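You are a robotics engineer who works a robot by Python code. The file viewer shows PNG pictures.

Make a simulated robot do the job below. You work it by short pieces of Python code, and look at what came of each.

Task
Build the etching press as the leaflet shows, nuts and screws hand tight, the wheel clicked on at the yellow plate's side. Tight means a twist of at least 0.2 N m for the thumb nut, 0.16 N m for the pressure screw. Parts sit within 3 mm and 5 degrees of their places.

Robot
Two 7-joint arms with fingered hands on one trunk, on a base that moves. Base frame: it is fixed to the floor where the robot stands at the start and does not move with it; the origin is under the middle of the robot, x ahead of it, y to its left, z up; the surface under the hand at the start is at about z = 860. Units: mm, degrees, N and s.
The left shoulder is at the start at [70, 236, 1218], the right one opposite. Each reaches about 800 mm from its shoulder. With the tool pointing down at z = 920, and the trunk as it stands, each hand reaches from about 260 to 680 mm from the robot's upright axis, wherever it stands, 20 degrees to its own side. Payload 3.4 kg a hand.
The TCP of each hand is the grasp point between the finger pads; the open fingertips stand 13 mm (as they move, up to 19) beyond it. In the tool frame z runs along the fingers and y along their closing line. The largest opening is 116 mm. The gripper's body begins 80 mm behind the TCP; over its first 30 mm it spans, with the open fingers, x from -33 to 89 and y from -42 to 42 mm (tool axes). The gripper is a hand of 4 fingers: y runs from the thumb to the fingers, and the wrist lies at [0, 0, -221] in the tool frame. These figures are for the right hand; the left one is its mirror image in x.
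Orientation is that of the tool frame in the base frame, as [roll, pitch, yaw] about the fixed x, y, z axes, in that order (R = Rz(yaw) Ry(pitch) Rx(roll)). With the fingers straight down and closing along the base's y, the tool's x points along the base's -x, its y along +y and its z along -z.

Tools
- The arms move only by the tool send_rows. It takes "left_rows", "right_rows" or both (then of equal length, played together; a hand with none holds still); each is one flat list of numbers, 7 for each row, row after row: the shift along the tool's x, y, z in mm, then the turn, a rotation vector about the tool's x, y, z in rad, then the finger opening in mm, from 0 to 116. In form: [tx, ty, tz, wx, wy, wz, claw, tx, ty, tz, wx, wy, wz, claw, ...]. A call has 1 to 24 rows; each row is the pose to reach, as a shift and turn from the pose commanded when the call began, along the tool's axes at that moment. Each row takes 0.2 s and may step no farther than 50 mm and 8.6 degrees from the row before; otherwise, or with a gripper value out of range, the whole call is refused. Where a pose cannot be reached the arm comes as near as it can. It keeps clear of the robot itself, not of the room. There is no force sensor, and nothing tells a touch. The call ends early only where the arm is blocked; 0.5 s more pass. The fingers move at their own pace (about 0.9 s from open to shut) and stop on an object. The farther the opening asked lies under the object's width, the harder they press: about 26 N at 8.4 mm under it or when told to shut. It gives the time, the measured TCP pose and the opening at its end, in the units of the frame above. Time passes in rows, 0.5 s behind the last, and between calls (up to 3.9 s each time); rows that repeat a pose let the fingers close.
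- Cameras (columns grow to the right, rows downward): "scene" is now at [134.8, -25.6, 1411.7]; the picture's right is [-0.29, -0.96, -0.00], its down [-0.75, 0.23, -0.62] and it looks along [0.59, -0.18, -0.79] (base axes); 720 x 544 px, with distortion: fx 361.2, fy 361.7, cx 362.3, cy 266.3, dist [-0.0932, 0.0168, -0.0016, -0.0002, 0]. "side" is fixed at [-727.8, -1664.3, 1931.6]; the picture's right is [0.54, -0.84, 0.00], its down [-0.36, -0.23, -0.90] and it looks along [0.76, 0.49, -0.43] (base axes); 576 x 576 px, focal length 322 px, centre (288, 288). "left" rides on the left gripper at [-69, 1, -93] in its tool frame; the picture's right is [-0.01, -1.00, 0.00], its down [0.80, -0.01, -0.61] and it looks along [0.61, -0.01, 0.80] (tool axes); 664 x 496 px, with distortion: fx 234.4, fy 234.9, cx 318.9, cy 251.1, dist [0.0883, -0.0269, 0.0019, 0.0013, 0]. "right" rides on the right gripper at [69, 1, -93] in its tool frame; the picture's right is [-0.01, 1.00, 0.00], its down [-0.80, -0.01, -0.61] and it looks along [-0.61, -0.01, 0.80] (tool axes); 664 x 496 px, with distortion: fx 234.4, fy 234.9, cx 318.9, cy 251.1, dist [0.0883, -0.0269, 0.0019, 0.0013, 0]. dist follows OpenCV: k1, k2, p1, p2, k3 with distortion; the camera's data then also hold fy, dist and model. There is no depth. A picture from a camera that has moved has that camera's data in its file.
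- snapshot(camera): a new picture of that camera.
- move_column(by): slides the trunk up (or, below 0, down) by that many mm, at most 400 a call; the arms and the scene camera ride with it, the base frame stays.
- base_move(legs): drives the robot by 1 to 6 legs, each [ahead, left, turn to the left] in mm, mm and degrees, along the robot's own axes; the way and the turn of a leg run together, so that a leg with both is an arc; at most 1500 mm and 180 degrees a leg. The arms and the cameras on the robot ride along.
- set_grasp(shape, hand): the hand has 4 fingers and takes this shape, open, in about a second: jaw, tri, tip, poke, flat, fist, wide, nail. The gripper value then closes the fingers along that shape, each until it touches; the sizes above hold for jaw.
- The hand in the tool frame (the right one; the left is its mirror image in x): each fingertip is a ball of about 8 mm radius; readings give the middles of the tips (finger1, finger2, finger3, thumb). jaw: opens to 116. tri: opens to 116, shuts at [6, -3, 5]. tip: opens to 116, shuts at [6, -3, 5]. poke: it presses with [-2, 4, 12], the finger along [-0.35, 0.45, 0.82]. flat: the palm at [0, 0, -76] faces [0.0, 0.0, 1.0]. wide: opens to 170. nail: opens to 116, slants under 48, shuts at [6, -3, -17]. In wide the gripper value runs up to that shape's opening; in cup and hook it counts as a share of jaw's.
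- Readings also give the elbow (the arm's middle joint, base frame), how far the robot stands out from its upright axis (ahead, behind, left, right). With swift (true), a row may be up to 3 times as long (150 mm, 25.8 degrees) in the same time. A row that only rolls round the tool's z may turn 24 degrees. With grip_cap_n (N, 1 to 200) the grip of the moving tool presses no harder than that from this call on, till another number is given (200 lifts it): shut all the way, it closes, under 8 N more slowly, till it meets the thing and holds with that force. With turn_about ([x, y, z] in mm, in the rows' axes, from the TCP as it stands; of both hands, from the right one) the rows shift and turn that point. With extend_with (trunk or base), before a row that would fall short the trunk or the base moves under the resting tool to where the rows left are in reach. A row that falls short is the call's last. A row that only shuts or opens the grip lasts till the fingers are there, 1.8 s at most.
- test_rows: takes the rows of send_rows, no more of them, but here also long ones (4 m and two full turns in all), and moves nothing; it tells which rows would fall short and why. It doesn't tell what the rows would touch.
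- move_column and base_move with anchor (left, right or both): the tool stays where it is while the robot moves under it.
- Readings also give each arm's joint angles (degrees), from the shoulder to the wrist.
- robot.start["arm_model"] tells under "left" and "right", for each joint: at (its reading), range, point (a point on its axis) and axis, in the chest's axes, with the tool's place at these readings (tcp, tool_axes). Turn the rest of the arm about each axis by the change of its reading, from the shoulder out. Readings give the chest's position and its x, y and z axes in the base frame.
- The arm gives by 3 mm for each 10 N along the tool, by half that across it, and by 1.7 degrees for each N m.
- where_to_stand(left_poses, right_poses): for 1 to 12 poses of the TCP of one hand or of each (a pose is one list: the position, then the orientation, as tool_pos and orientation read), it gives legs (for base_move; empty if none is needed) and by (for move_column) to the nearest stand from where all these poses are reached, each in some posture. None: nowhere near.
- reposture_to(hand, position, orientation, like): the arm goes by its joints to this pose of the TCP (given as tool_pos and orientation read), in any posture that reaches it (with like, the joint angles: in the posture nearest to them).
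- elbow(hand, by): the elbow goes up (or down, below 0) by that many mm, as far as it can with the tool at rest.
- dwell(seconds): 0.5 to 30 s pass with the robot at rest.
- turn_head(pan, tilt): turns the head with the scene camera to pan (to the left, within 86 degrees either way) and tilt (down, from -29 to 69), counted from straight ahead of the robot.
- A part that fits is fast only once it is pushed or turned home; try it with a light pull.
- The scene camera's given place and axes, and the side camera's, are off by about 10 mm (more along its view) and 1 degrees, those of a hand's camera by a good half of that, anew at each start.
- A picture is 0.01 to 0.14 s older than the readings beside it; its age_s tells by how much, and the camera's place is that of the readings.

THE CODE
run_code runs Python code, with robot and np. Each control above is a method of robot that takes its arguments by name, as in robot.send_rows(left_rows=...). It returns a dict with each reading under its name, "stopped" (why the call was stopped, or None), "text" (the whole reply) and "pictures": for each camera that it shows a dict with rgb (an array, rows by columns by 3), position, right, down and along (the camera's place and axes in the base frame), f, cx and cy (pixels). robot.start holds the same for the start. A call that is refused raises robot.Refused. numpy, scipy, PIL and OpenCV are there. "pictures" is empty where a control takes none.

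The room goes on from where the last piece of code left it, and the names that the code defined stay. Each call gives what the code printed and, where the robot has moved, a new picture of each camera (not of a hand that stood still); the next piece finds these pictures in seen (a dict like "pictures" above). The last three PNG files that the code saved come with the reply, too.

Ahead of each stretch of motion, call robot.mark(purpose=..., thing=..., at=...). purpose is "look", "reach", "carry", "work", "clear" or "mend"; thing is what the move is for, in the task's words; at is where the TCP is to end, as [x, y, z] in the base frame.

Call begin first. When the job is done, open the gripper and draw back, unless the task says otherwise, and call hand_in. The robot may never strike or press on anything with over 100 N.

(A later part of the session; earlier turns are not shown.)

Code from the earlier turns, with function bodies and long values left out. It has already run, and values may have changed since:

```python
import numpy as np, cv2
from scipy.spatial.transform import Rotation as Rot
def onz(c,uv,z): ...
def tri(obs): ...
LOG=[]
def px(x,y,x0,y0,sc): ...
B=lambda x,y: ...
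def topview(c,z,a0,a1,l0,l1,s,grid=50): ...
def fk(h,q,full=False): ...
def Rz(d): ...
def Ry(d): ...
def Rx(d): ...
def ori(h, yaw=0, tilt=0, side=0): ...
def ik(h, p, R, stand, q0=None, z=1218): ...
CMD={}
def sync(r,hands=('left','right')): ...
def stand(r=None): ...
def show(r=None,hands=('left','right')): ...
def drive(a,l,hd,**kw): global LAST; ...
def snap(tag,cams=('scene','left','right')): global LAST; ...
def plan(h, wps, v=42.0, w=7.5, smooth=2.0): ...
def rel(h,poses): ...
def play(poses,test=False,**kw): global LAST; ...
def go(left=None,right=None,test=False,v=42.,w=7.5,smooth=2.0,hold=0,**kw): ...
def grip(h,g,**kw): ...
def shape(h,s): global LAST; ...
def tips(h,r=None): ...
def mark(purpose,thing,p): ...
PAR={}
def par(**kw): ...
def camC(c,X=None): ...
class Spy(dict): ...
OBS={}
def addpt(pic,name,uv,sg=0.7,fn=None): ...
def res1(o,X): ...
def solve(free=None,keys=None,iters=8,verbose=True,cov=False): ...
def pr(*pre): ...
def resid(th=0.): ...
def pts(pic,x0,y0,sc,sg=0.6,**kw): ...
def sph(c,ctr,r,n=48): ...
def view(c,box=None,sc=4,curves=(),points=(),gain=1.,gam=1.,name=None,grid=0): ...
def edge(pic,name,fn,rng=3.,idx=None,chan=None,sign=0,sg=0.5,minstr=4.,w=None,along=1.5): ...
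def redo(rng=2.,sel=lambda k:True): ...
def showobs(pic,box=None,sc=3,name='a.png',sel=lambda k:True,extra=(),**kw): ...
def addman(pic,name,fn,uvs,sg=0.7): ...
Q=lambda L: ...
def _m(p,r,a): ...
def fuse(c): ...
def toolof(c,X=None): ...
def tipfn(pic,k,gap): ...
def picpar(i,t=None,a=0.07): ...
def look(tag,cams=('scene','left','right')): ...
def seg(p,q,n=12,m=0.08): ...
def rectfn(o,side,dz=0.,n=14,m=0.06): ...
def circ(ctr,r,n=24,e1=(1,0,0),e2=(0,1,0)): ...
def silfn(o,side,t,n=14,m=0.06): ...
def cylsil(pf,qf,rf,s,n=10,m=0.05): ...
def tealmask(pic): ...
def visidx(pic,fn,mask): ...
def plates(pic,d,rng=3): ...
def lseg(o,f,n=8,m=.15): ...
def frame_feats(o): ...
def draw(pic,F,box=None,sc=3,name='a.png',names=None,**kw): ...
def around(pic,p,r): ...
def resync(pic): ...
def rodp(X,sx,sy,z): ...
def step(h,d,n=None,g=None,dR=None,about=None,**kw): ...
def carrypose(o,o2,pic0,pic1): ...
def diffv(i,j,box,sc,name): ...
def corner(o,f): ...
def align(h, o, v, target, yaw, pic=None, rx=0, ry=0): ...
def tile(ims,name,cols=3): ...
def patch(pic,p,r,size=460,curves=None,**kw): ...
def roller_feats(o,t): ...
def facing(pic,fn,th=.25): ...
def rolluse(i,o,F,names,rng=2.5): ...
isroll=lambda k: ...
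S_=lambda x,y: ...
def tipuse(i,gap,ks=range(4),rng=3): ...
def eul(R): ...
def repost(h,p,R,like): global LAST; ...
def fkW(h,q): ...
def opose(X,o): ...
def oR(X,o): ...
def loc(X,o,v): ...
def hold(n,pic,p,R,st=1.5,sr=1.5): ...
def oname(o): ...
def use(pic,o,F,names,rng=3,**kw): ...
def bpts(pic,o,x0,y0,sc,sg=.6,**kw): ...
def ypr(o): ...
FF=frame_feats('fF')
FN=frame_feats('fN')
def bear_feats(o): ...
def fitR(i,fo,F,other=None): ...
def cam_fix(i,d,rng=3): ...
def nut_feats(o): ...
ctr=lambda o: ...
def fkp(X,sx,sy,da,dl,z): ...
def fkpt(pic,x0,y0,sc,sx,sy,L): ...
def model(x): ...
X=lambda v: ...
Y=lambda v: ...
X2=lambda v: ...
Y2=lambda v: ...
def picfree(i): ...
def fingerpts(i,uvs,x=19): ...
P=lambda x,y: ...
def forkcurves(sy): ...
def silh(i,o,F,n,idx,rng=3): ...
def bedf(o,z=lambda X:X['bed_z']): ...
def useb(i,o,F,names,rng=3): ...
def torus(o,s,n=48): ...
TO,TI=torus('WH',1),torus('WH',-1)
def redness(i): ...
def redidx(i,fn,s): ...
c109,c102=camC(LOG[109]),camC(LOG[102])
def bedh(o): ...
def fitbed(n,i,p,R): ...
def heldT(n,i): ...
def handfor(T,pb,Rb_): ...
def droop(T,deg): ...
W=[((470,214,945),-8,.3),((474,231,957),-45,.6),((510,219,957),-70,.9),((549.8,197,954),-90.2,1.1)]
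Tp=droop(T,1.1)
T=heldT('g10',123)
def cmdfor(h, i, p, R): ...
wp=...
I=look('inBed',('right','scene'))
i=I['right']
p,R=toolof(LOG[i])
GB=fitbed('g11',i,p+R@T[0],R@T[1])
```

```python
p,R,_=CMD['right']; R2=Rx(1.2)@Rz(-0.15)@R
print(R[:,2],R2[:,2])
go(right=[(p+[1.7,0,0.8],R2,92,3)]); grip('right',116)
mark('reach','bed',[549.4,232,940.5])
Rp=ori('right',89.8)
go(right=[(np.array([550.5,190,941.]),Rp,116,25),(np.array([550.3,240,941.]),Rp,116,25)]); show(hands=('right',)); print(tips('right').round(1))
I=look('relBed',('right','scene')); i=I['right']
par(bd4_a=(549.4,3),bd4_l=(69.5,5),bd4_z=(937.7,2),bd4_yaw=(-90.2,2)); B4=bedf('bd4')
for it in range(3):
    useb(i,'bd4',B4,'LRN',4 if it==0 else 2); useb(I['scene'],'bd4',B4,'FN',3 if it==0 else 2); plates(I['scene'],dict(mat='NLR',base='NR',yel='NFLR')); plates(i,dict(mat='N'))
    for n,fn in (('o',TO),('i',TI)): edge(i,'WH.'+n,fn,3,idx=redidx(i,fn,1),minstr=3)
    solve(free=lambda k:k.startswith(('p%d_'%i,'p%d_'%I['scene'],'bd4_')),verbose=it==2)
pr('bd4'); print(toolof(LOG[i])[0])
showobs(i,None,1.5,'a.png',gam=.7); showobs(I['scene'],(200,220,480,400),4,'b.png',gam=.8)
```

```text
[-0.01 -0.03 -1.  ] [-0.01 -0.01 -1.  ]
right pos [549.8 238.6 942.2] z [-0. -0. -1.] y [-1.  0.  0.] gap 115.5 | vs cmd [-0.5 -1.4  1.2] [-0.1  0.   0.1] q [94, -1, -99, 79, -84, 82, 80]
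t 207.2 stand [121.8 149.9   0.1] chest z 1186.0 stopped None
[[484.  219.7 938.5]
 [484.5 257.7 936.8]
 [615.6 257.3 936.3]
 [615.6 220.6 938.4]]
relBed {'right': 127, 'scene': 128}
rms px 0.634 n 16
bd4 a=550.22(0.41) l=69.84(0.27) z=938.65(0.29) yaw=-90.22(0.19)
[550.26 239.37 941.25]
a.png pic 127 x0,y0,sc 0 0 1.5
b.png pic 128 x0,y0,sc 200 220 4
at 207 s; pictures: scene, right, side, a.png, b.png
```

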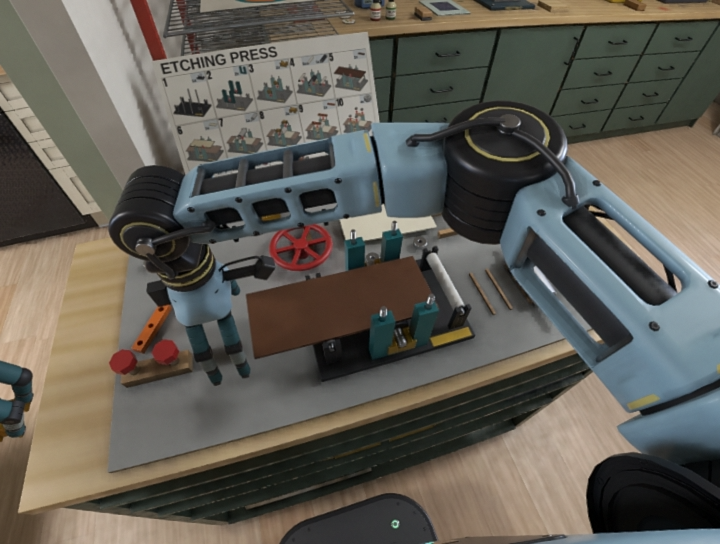

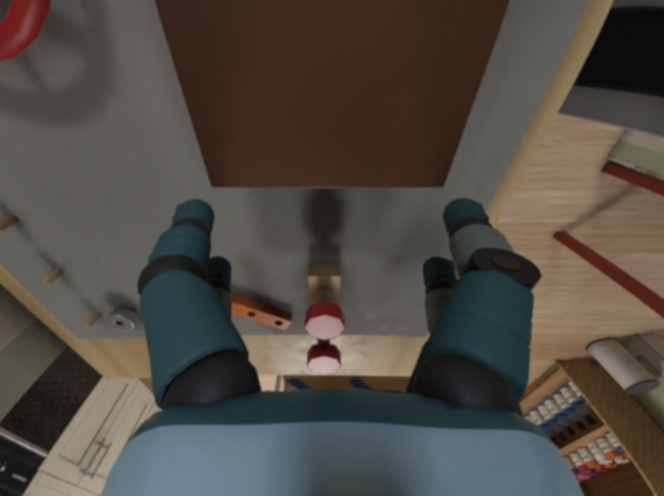

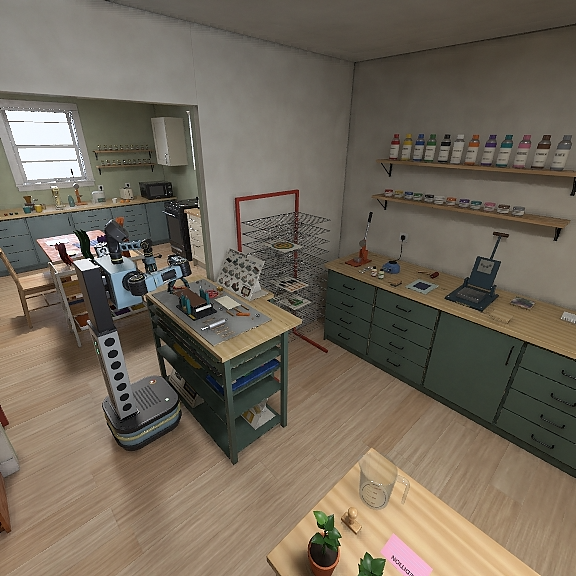

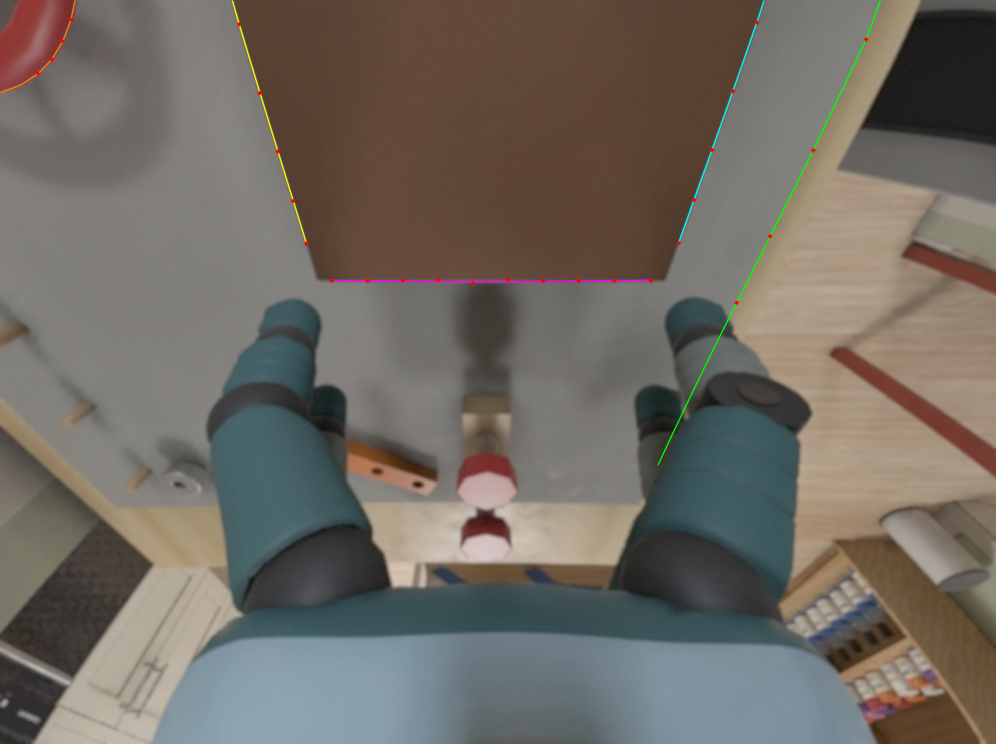

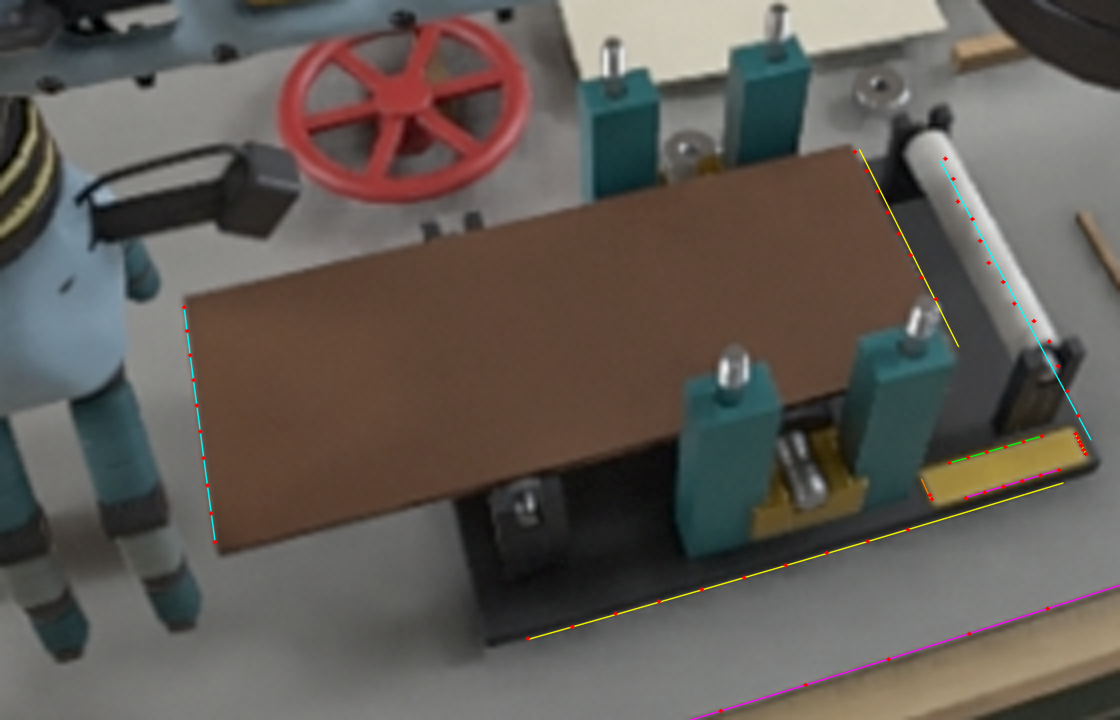

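```python
OBS.pop((128,'base.R'),None)
mark('work','bed',[549.6,163,941])
play({'right':[(np.array([550.2,238.5,941.]),Rp,90),(np.array([550.2,236.5,941.]),Rp,64),(np.array([550.2,234.5,941.]),Rp,64)]+[(np.array([550.2-0.5*t,234.5-71.2*t,941.]),Rp,64) for t in (lambda u:3*u**2-2*u**3)(np.linspace(0,1,13)[1:])]}); show(hands=('right',)); print(tips('right').round(1))
I=look('pushBed',('right','scene')); i=I['right']
par(bd5_a=(549.8,3),bd5_l=(1,5),bd5_z=(938.3,2),bd5_yaw=(-90.2,2)); B5=bedf('bd5')
for it in range(3):
    useb(i,'bd5',B5,'LRN',4 if it==0 else 2); useb(I['scene'],'bd5',B5,'FN',3 if it==0 else 2); plates(I['scene'],dict(mat='NLR',base='N',yel='NFL')); plates(i,dict(mat='N'))
    for n,fn in (('o',TO),('i',TI)): edge(i,'WH.'+n,fn,3,idx=redidx(i,fn,1),minstr=3)
    solve(free=lambda k:k.startswith(('p%d_'%i,'p%d_'%I['scene'],'bd5_')),verbose=it==2)
pr('bd5'); print(toolof(LOG[i])[0])
showobs(i,None,1.5,'a.png',gam=.7,extra=forkcurves(1)); showobs(I['scene'],(240,210,520,400),4,'b.png',gam=.8)
```

```text
right pos [550.4 163.2 940.6] z [ 0. -0. -1.] y [-1.  0. -0.] gap 64.0 | vs cmd [ 0.7 -0.1 -0.4] [-0.  -0.1  0.1] q [96, 15, -100, 95, -86, 81, 80]
t 210.7 stand [121.8 149.9   0.1] chest z 1186.0 stopped None
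[[510.2 144.3 935.6]
 [510.3 183.1 934.5]
 [590.  182.  935.8]
 [590.3 144.9 936.5]]
pushBed {'right': 129, 'scene': 130}
rms px 0.68 n 16
bd5 a=551.02(0.43) l=0.13(0.26) z=938.89(0.24) yaw=-89.75(0.22)
[549.53 162.96 940.98]
a.png pic 129 x0,y0,sc 0 0 1.5
b.png pic 130 x0,y0,sc 240 210 4
at 211 s; pictures: scene, right, side, a.png, b.png
```

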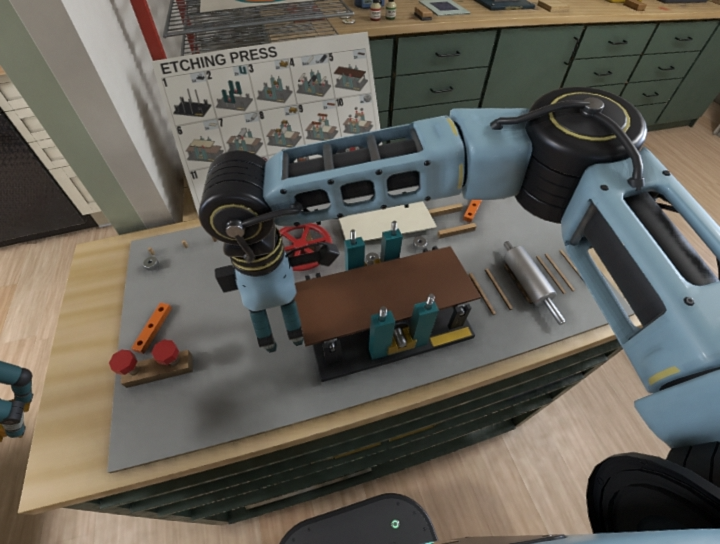

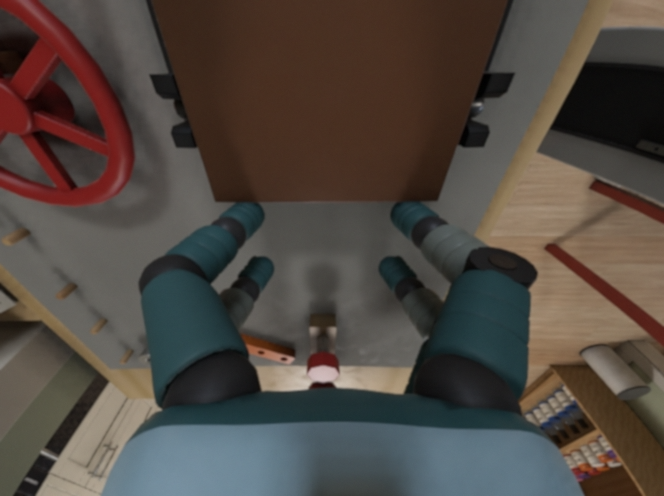

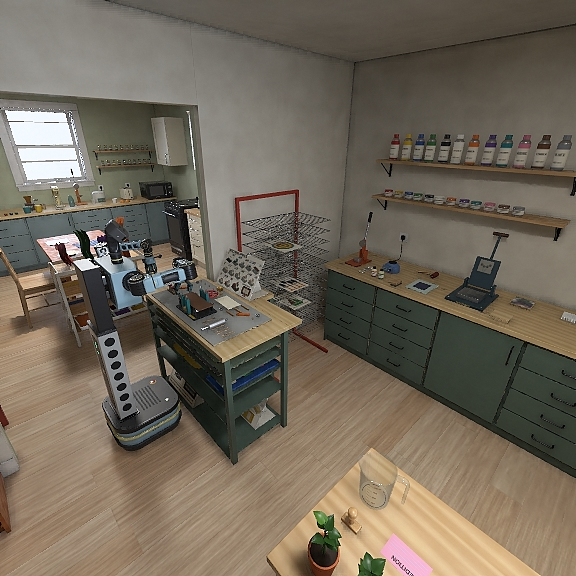

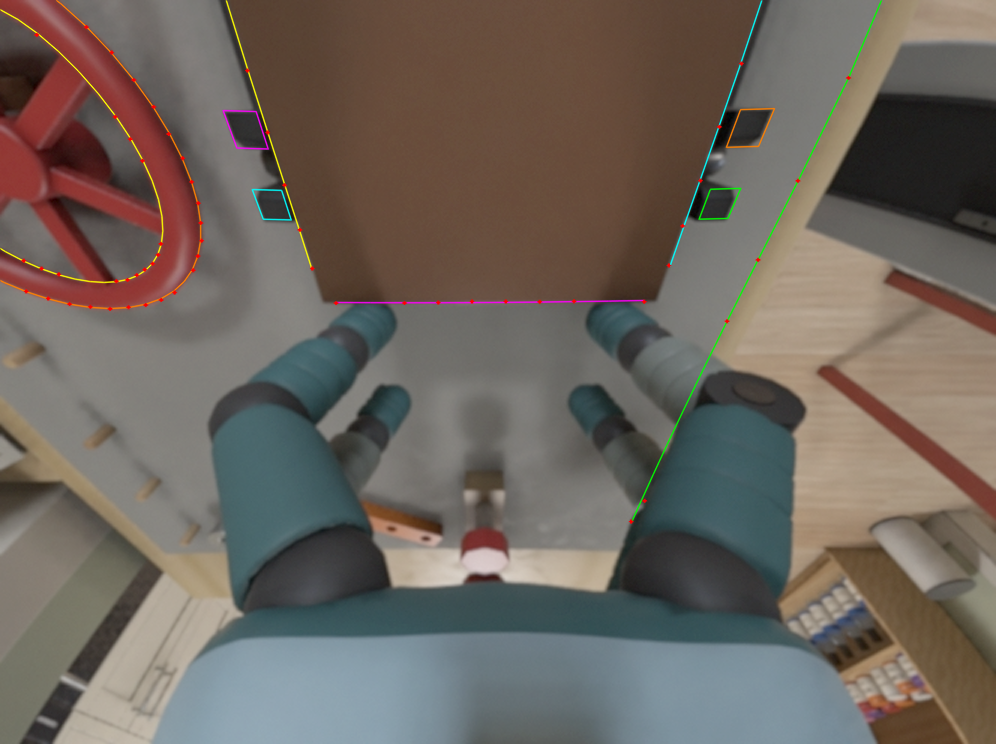

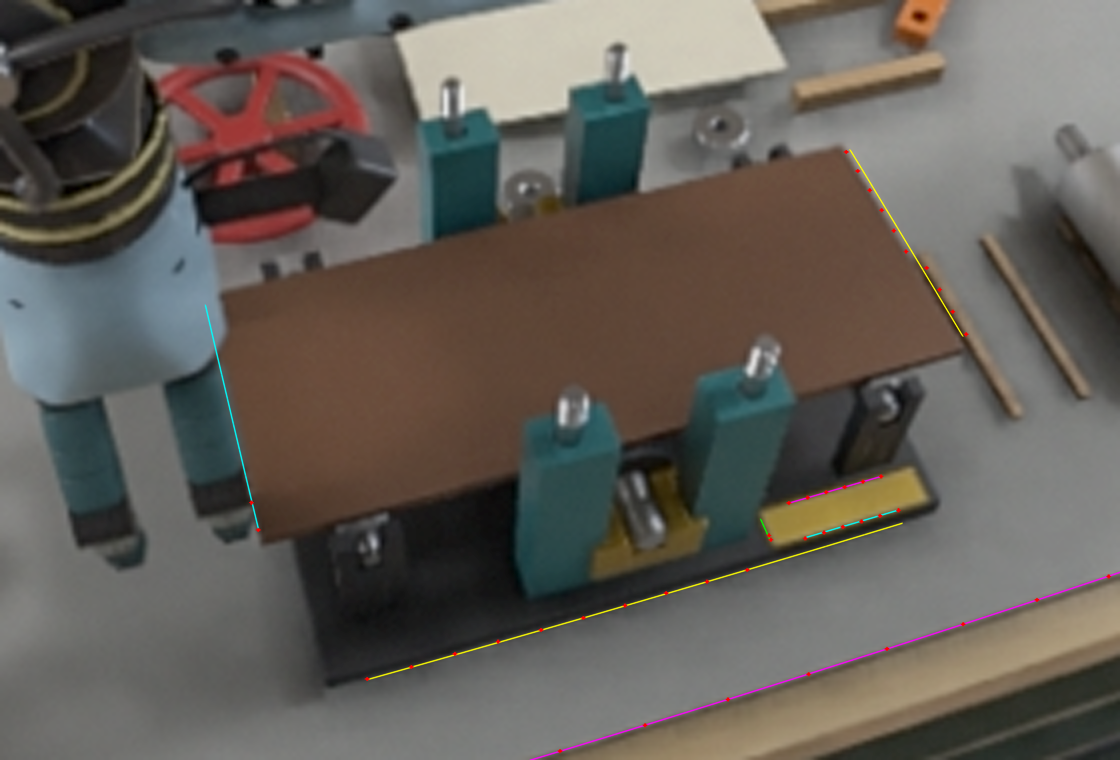

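```python
pr('felt')
view(110,(60,0,290,290),4,gam=.75,name='a.png'); view(111,(215,195,400,295),7,gam=.8,name='b.png'); view(98,(240,280,420,380),7,gam=.75,name='c.png')
```

```text
felt a=748.35(0.21) l=-72.18(0.18) z=886.84(0.42) yaw=-2.39(0.08) A=97.51(0.26) L=180.73(0.22) t=1.63(0.38)
a.png pic 110 x0,y0,sc 60 0 4
b.png pic 111 x0,y0,sc 215 195 7
c.png pic 98 x0,y0,sc 240 280 7
at 211 s; pictures: a.png, b.png, c.png
```

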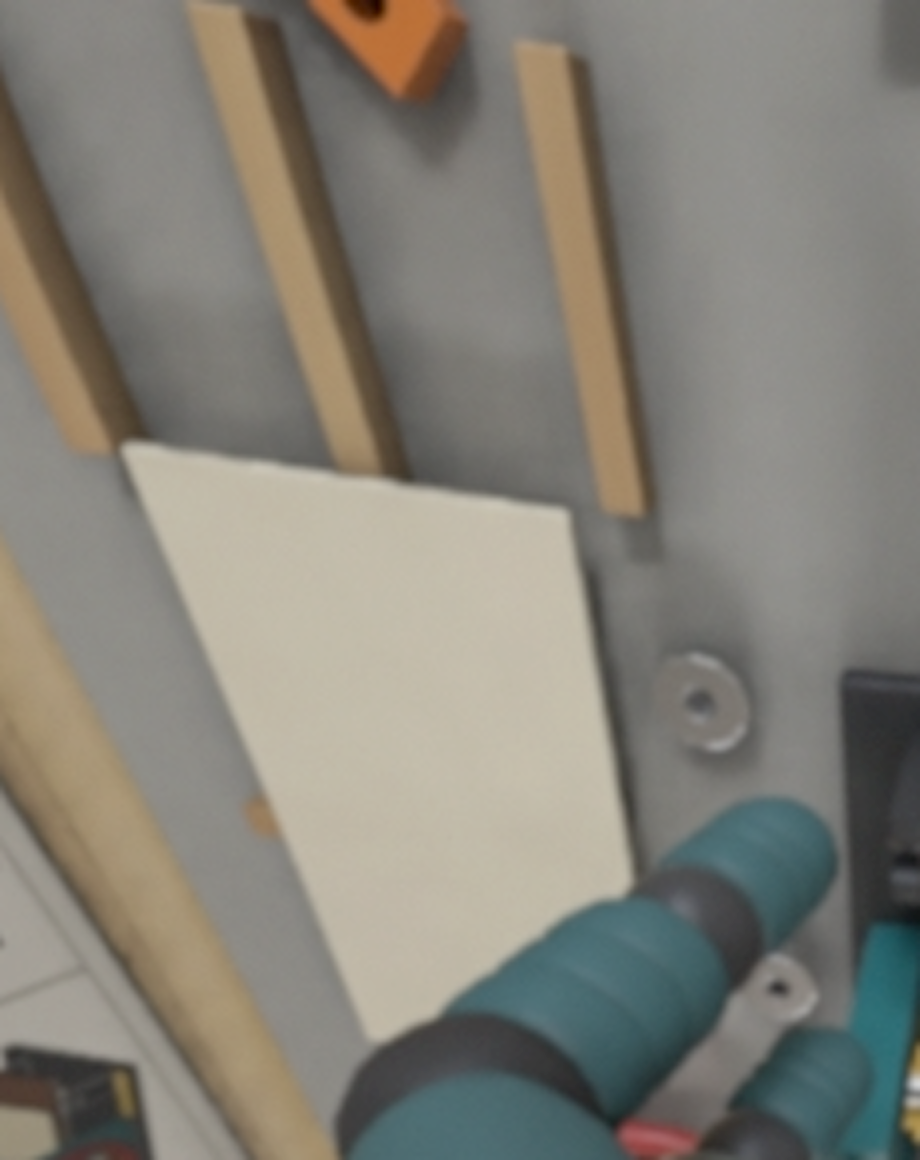

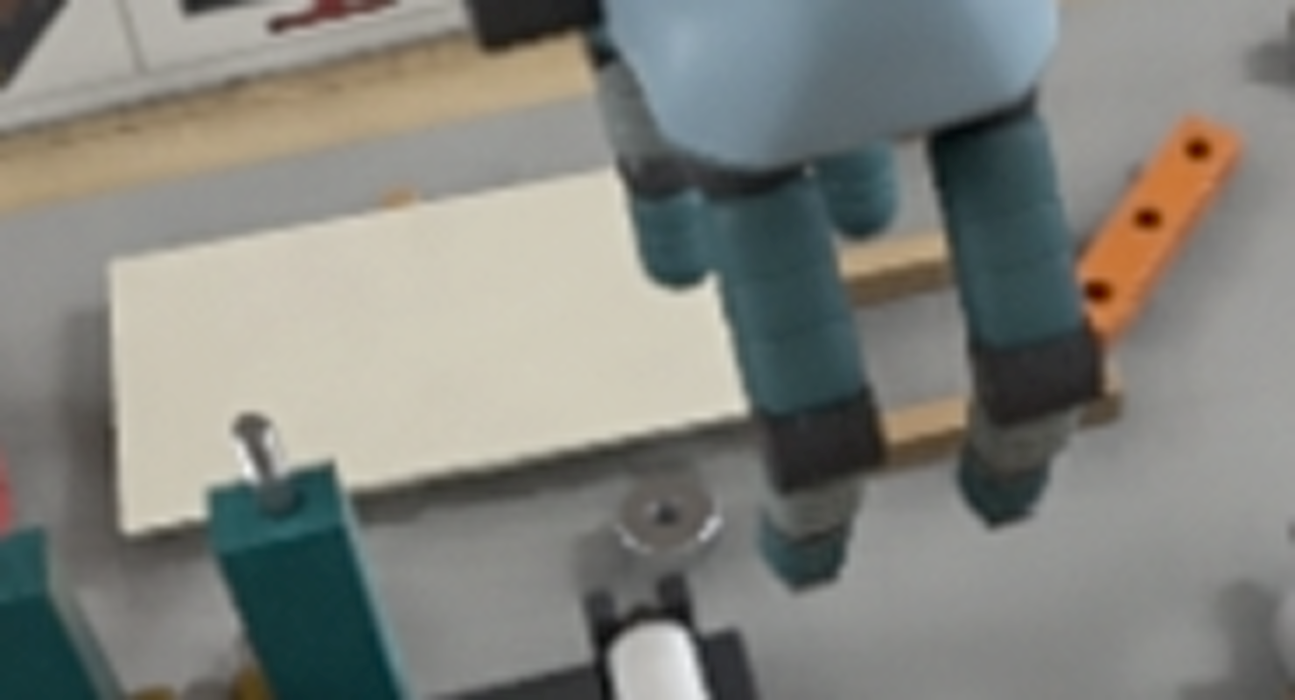

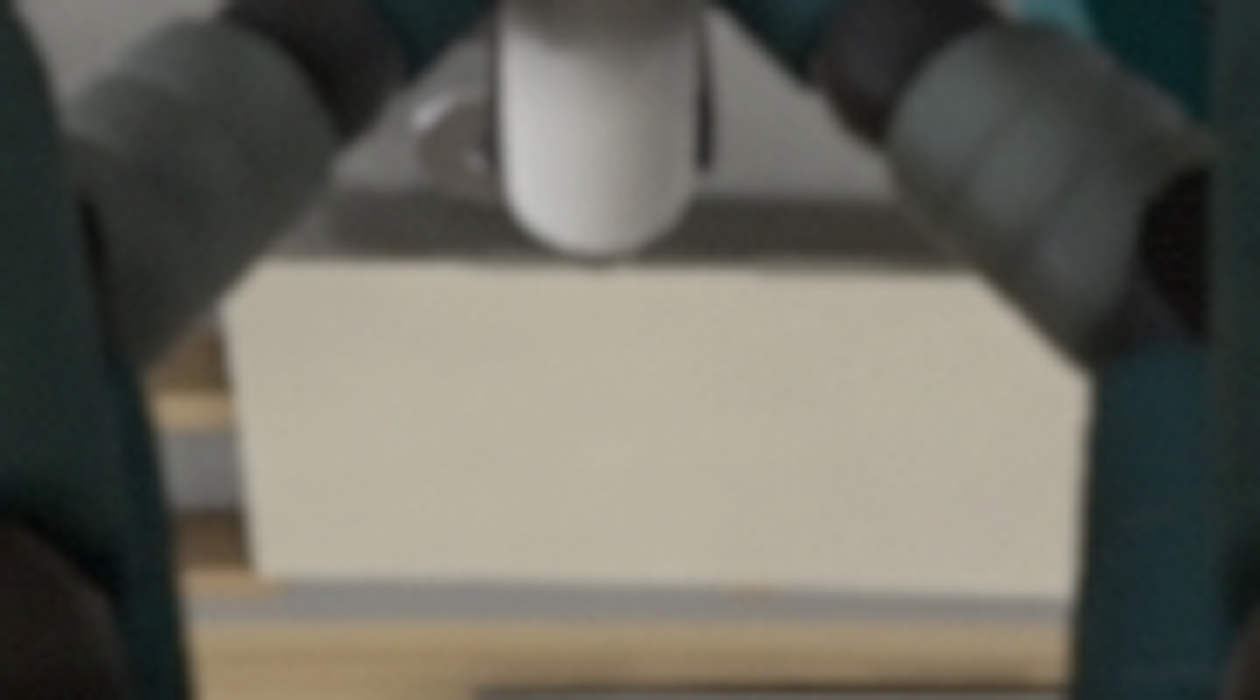

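```python
i=110; plates(i,dict(felt='RFN',mat='F',base='R')); solve(free=picfree(i))
c=camC(LOG[110]); P=lambda x,y:px(x,y,60,0,4)
for n,q in dict(farb1=(72,452),farb2=(112,455),nearb1=(605,515),nearb2=(640,517),peg=(255,810),nutB=(703,703),nut1=(778,987)).items(): print(n,onz(c,P(*q),882.5 if 'nut' not in n else 884)[0].round(1))
fc=np.array([PAR['felt_a'],PAR['felt_l'],0]); Rf_=Rz(PAR['felt_yaw'])
print([(fc+Rf_@np.array([sx*48.7,sy*90.4,0])).round(1) for sx in(1,-1) for sy in (1,-1)])
Rg=ori('right',90-2.4)
for s in (1,-1):
    g=fc+Rf_@np.array([0,s*66,0]); print(g)
    go(right=[(np.array([555,200,1030.]),Rp,100),(g+[0,0,1030],Rg,110),(g+[0,0,889],Rg,110)],test=True)
```

```text
rms px 0.215 n 6
farb1 [ 808.  -160.3  882.5]
farb2 [ 799.2 -160.5  882.5]
nearb1 [ 688.2 -159.3  882.5]
nearb2 [ 679.7 -159.7  882.5]
peg [805.6 -69.2 882.5]
nutB [ 670.9 -114.9  884. ]
nut1 [659.4 -16.7 884. ]
[array([800.8,  16.1,   0. ]), array([ 793.2, -164.5,    0. ]), array([703.5,  20.2,   0. ]), array([ 695.9, -160.5,    0. ])]
[751.11  -6.24   0.  ]
every row is in reach
right fingertips at the last pose, as now bent (base frame): [[683.0, -195.0, 884.0], [694.0, -159.0, 884.0], [771.0, -181.0, 884.0], [760.0, -217.0, 885.0]]
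[ 745.59 -138.12    0.  ]
every row is in reach
right fingertips at the last pose, as now bent (base frame): [[646.0, -322.0, 884.0], [657.0, -285.0, 884.0], [734.0, -308.0, 884.0], [723.0, -343.0, 885.0]]
at 211 s; pictures: scene, side
```

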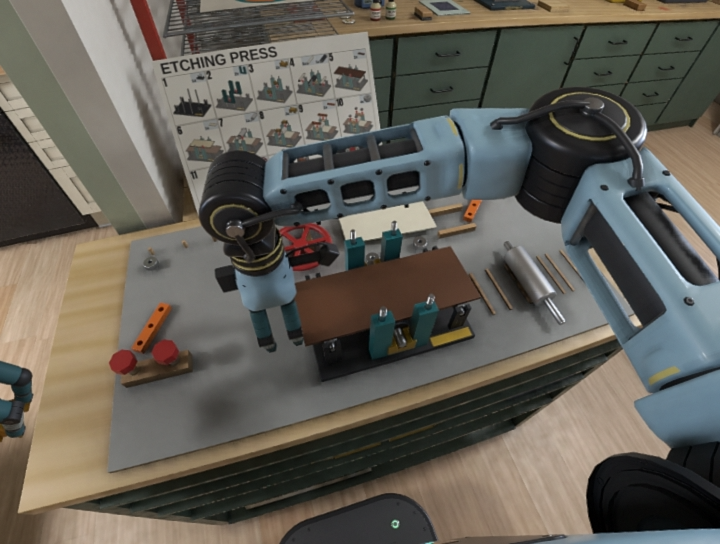

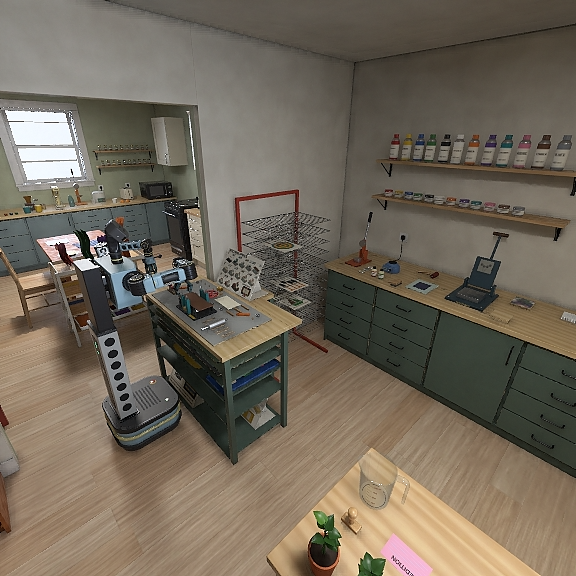

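```python
for j,o,F in ((130,'bd5',B5),(128,'bd4',B4)):
    use(j,'fF',FF,'topNL topNR topOL topOR topFL topFR vONL',2); use(j,'fN',FN,'topFL topFR topOL vONR topOR',2)
for it in range(2):
    useb(130,'bd5',B5,'L',2); useb(128,'bd4',B4,'L',2)
    solve(free=lambda k:k.startswith(('p127_','p128_','p129_','p130_','bd4_','bd5_')),verbose=it)
pr('bd4');pr('bd5')
showobs(130,(270,220,500,370),5,'a.png',gam=.8)
```

```text
rms px 0.627 n 32
bd4 a=550.32(0.35) l=69.94(0.26) z=938.73(0.26) yaw=-90.20(0.17)
bd5 a=550.86(0.34) l=0.18(0.25) z=938.87(0.23) yaw=-89.84(0.18)
a.png pic 130 x0,y0,sc 270 220 5
at 211 s; pictures: a.png
```

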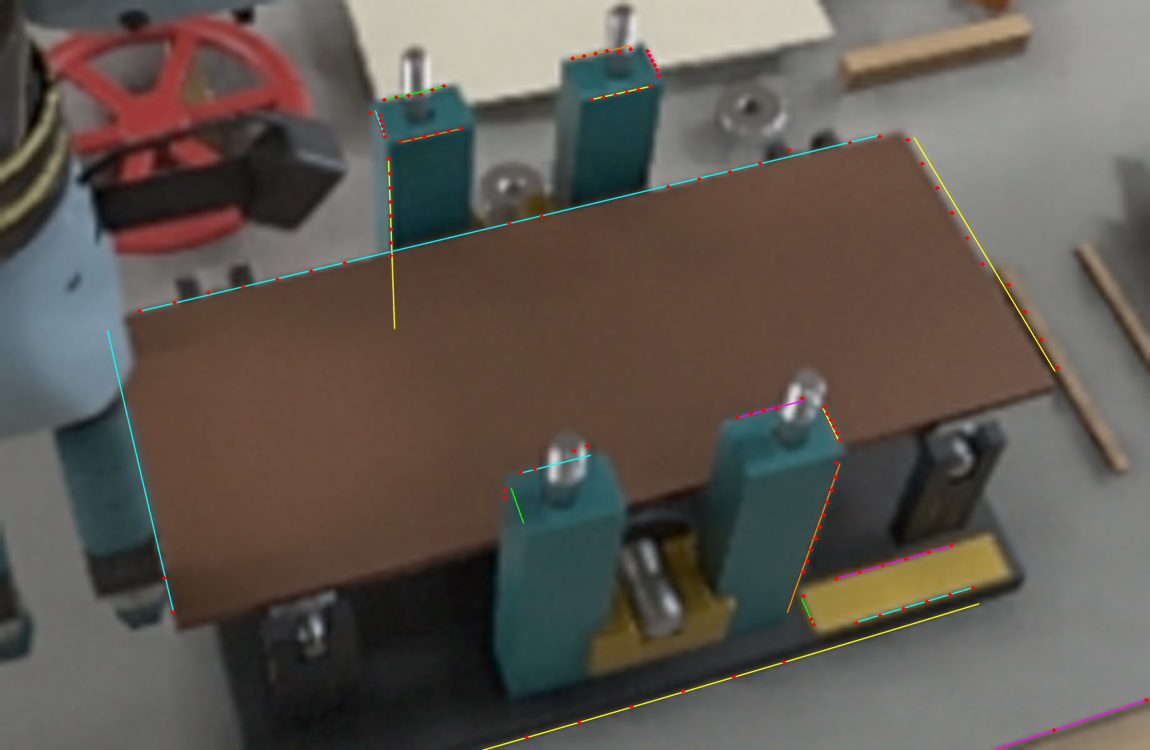

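```python
g=fc+Rf_@np.array([0,66,0])
mark('reach','felt',g+[0,0,889])
go(right=[(np.array([551,176,946.]),Rp,70,15),(np.array([640,172,962.]),Rp,95),(np.array([735,130,960.]),Rg,108),(g+[0,0,940],Rg,108),(g+[0,0,903],Rg,108,22)]); show(hands=('right',)); print(tips('right').round(1))
I=look('overFelt',('right','scene')); i=I['right']
plates(i,dict(felt='NFL'))
for n,fn in (('o',TO),('i',TI)): edge(i,'WH.'+n,fn,3,idx=redidx(i,fn,1),minstr=3)
solve(free=lambda k:k.startswith(('p%d_'%i,'felt_'))); pr('felt'); print(toolof(LOG[i]))
showobs(i,None,1.5,'a.png',gam=.8)
```

```text
right pos [751.3  -7.8 902.9] z [-0.  0. -1.] y [-1.    0.04  0.  ] gap 108.7 | vs cmd [ 0.2 -1.5 -0.1] [0.  0.  0.1] q [87, 12, -99, 39, -84, 81, 29]
t 213.9 stand [121.8 149.9   0.1] chest z 1186.0 stopped None
[[689.2 -24.5 897.8]
 [689.9  13.6 898.1]
 [814.3   8.8 898.2]
 [812.3 -28.3 897.7]]
overFelt {'right': 131, 'scene': 132}
rms px 0.354 n 13
felt a=748.33(0.08) l=-72.14(0.07) z=886.86(0.17) yaw=-2.40(0.06) A=97.52(0.18) L=180.77(0.16) t=1.62(0.27)
(array([751.87,  -7.42, 902.87]), array([[-0.04, -1.  ,  0.  ],
       [-1.  ,  0.04, -0.  ],
       [ 0.  , -0.  , -1.  ]]))
a.png pic 131 x0,y0,sc 0 0 1.5
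at 214 s; pictures: scene, right, side, a.png
```

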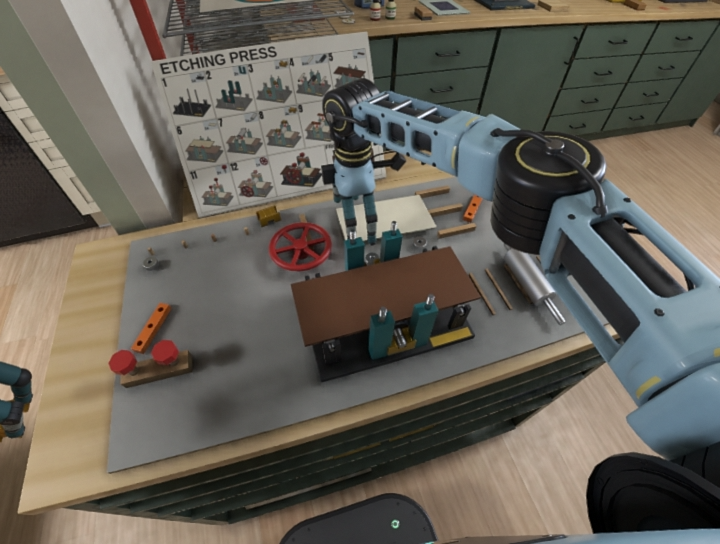

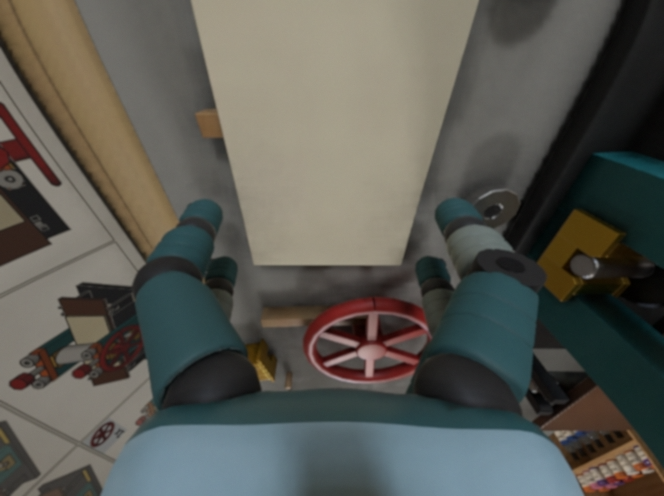

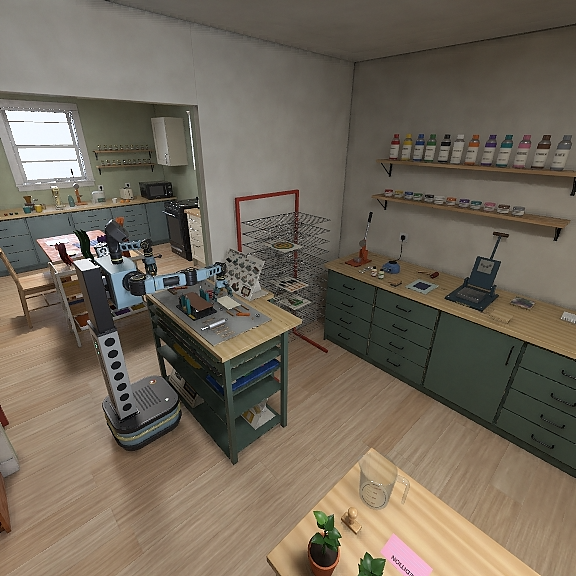

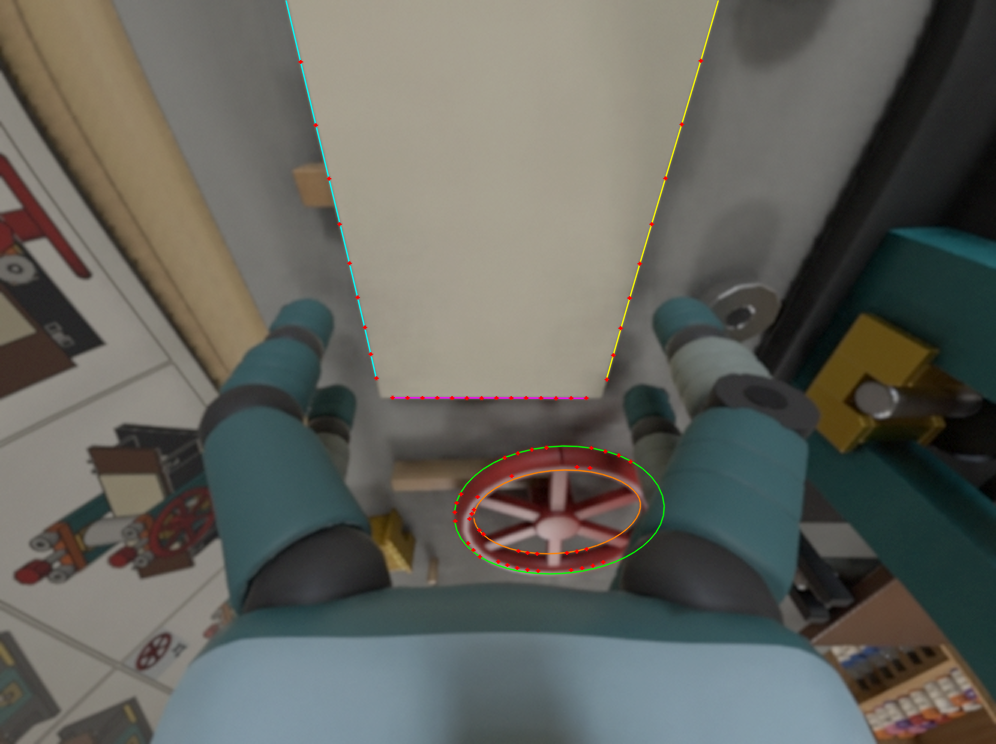

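```python
p0=toolof(LOG[131])[0]; tg=g+[0,0,889.3]; p=CMD['right'][0]+tg-p0
go(right=[(p,Rg,103,8)]); grip('right',92); show(hands=('right',)); print(tips('right').round(1))
i0=look('gripFelt',('right',))['right']
mark('carry','felt',[550,75,951])
step('right',[0,0,14],v=6); show(hands=('right',)); print(tips('right').round(1))
I=look('liftFelt',('right',)); i=I['right']
def plateh(o,A,L):
    def P(X,x,y): return loc(X,o,[x*X[A]/2,y*X[L]/2,0])
    mk=lambda a,b,n:(lambda X,c:np.array([P(X,*(np.array(a)+(np.array(b)-np.array(a))*t)) for t in np.linspace(.02,.98,n)]))
    return dict(L=mk((-1,1),(1,1),12),R=mk((-1,-1),(1,-1),12),N=mk((-1,1),(-1,-1),30),F=mk((1,1),(1,-1),30))
def fitfelt(n,i,p,R):
    hold(n,i,p,R,3,3); F=plateh((n,i),'felt_A','felt_L')
    for it in range(3):
        useb(i,n,F,'NFL',4 if it==0 else 2); solve(free=lambda k:k.startswith(n+'_'),verbose=it==2)
    print('centre',loc(PAR,(n,i),[0,0,0]).round(1),'ypr',ypr((n,i)),'in tool',heldT(n,i)[0].round(1)); return F
fitfelt('f1',i0,fc+[0,0,886.9],Rf_); fitfelt('f2',i,fc+[0,0,900.9],Rf_)
showobs(i,(120,0,540,340),2,'a.png',gam=.8)
```

```text
right pos [750.5  -7.1 890.2] z [ 0.  0. -1.] y [-1.    0.04  0.  ] gap 95.4 | vs cmd [ 0.2 -2.1  0.8] [ 0.1 -0.  -0.1] q [86, 12, -99, 39, -85, 80, 29]
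t 217.1 stand [121.8 149.9   0.1] chest z 1186.0 stopped None
[[694.2 -22.8 884.9]
 [696.   14.4 885.3]
 [805.2   9.4 884.2]
 [803.6 -27.3 884.8]]
gripFelt {'right': 133}
right pos [751.1  -6.4 903. ] z [ 0.  0. -1.] y [-1.    0.04  0.  ] gap 96.4 | vs cmd [ 0.7 -1.3 -0.4] [ 0.1 -0.  -0.1] q [87, 13, -99, 40, -84, 81, 30]
t 218.8 stand [121.8 149.9   0.1] chest z 1186.0 stopped None
[[694.7 -22.  897.7]
 [696.5  15.1 898.1]
 [805.7  10.1 897. ]
 [804.1 -26.5 897.6]]
liftFelt {'right': 134}
rms px 0.126 n 6
centre [747.3 -73.3 887. ] ypr [-2.4   0.08  0.18] in tool [66.6  0.6  2.7]
rms px 0.151 n 6
centre [747.7 -72.9 900.1] ypr [-2.42  0.12  0.06] in tool [66.1  0.7  2.9]
a.png pic 134 x0,y0,sc 120 0 2
at 219 s; pictures: scene, right, side, a.png
```

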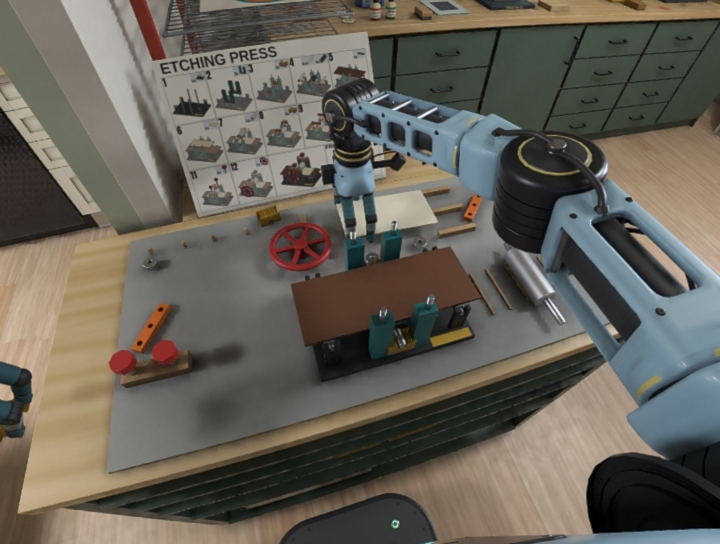

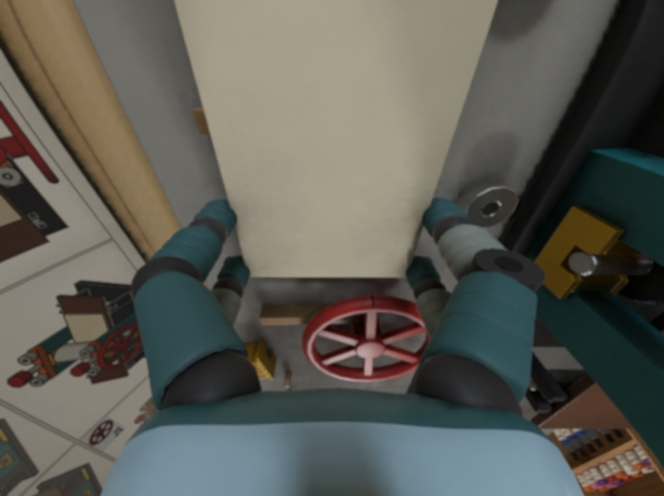

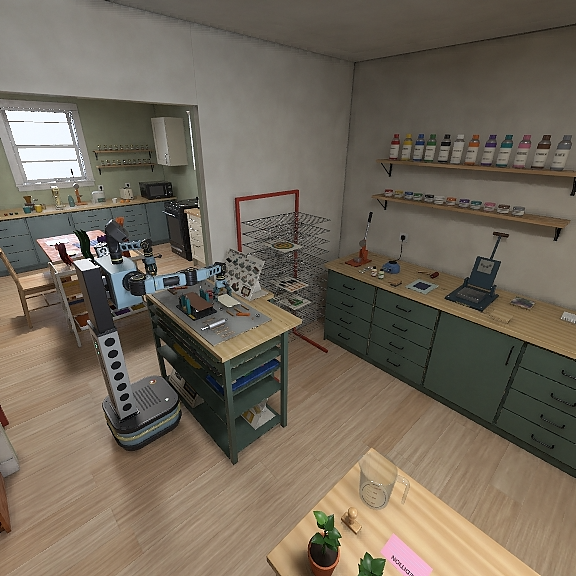

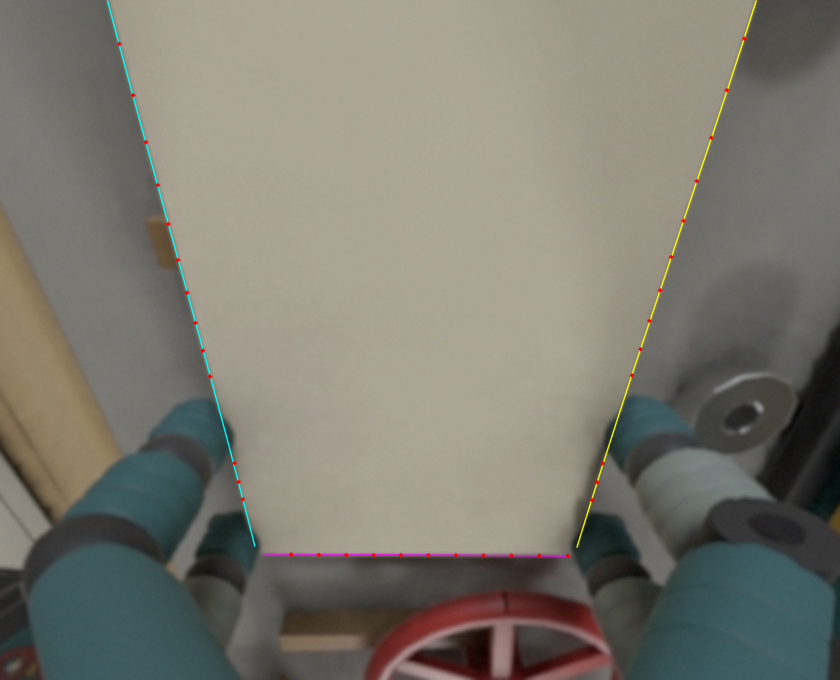

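```python
view(134,(380,180,560,420),5,gam=.6,name='a.png'); view(134,(110,180,290,420),5,gam=.6,name='b.png')
view(132,(310,130,410,260),8,gam=.7,name='c.png')
```

```text
a.png pic 134 x0,y0,sc 380 180 5
b.png pic 134 x0,y0,sc 110 180 5
c.png pic 132 x0,y0,sc 310 130 8
at 219 s; pictures: a.png, b.png, c.png
```

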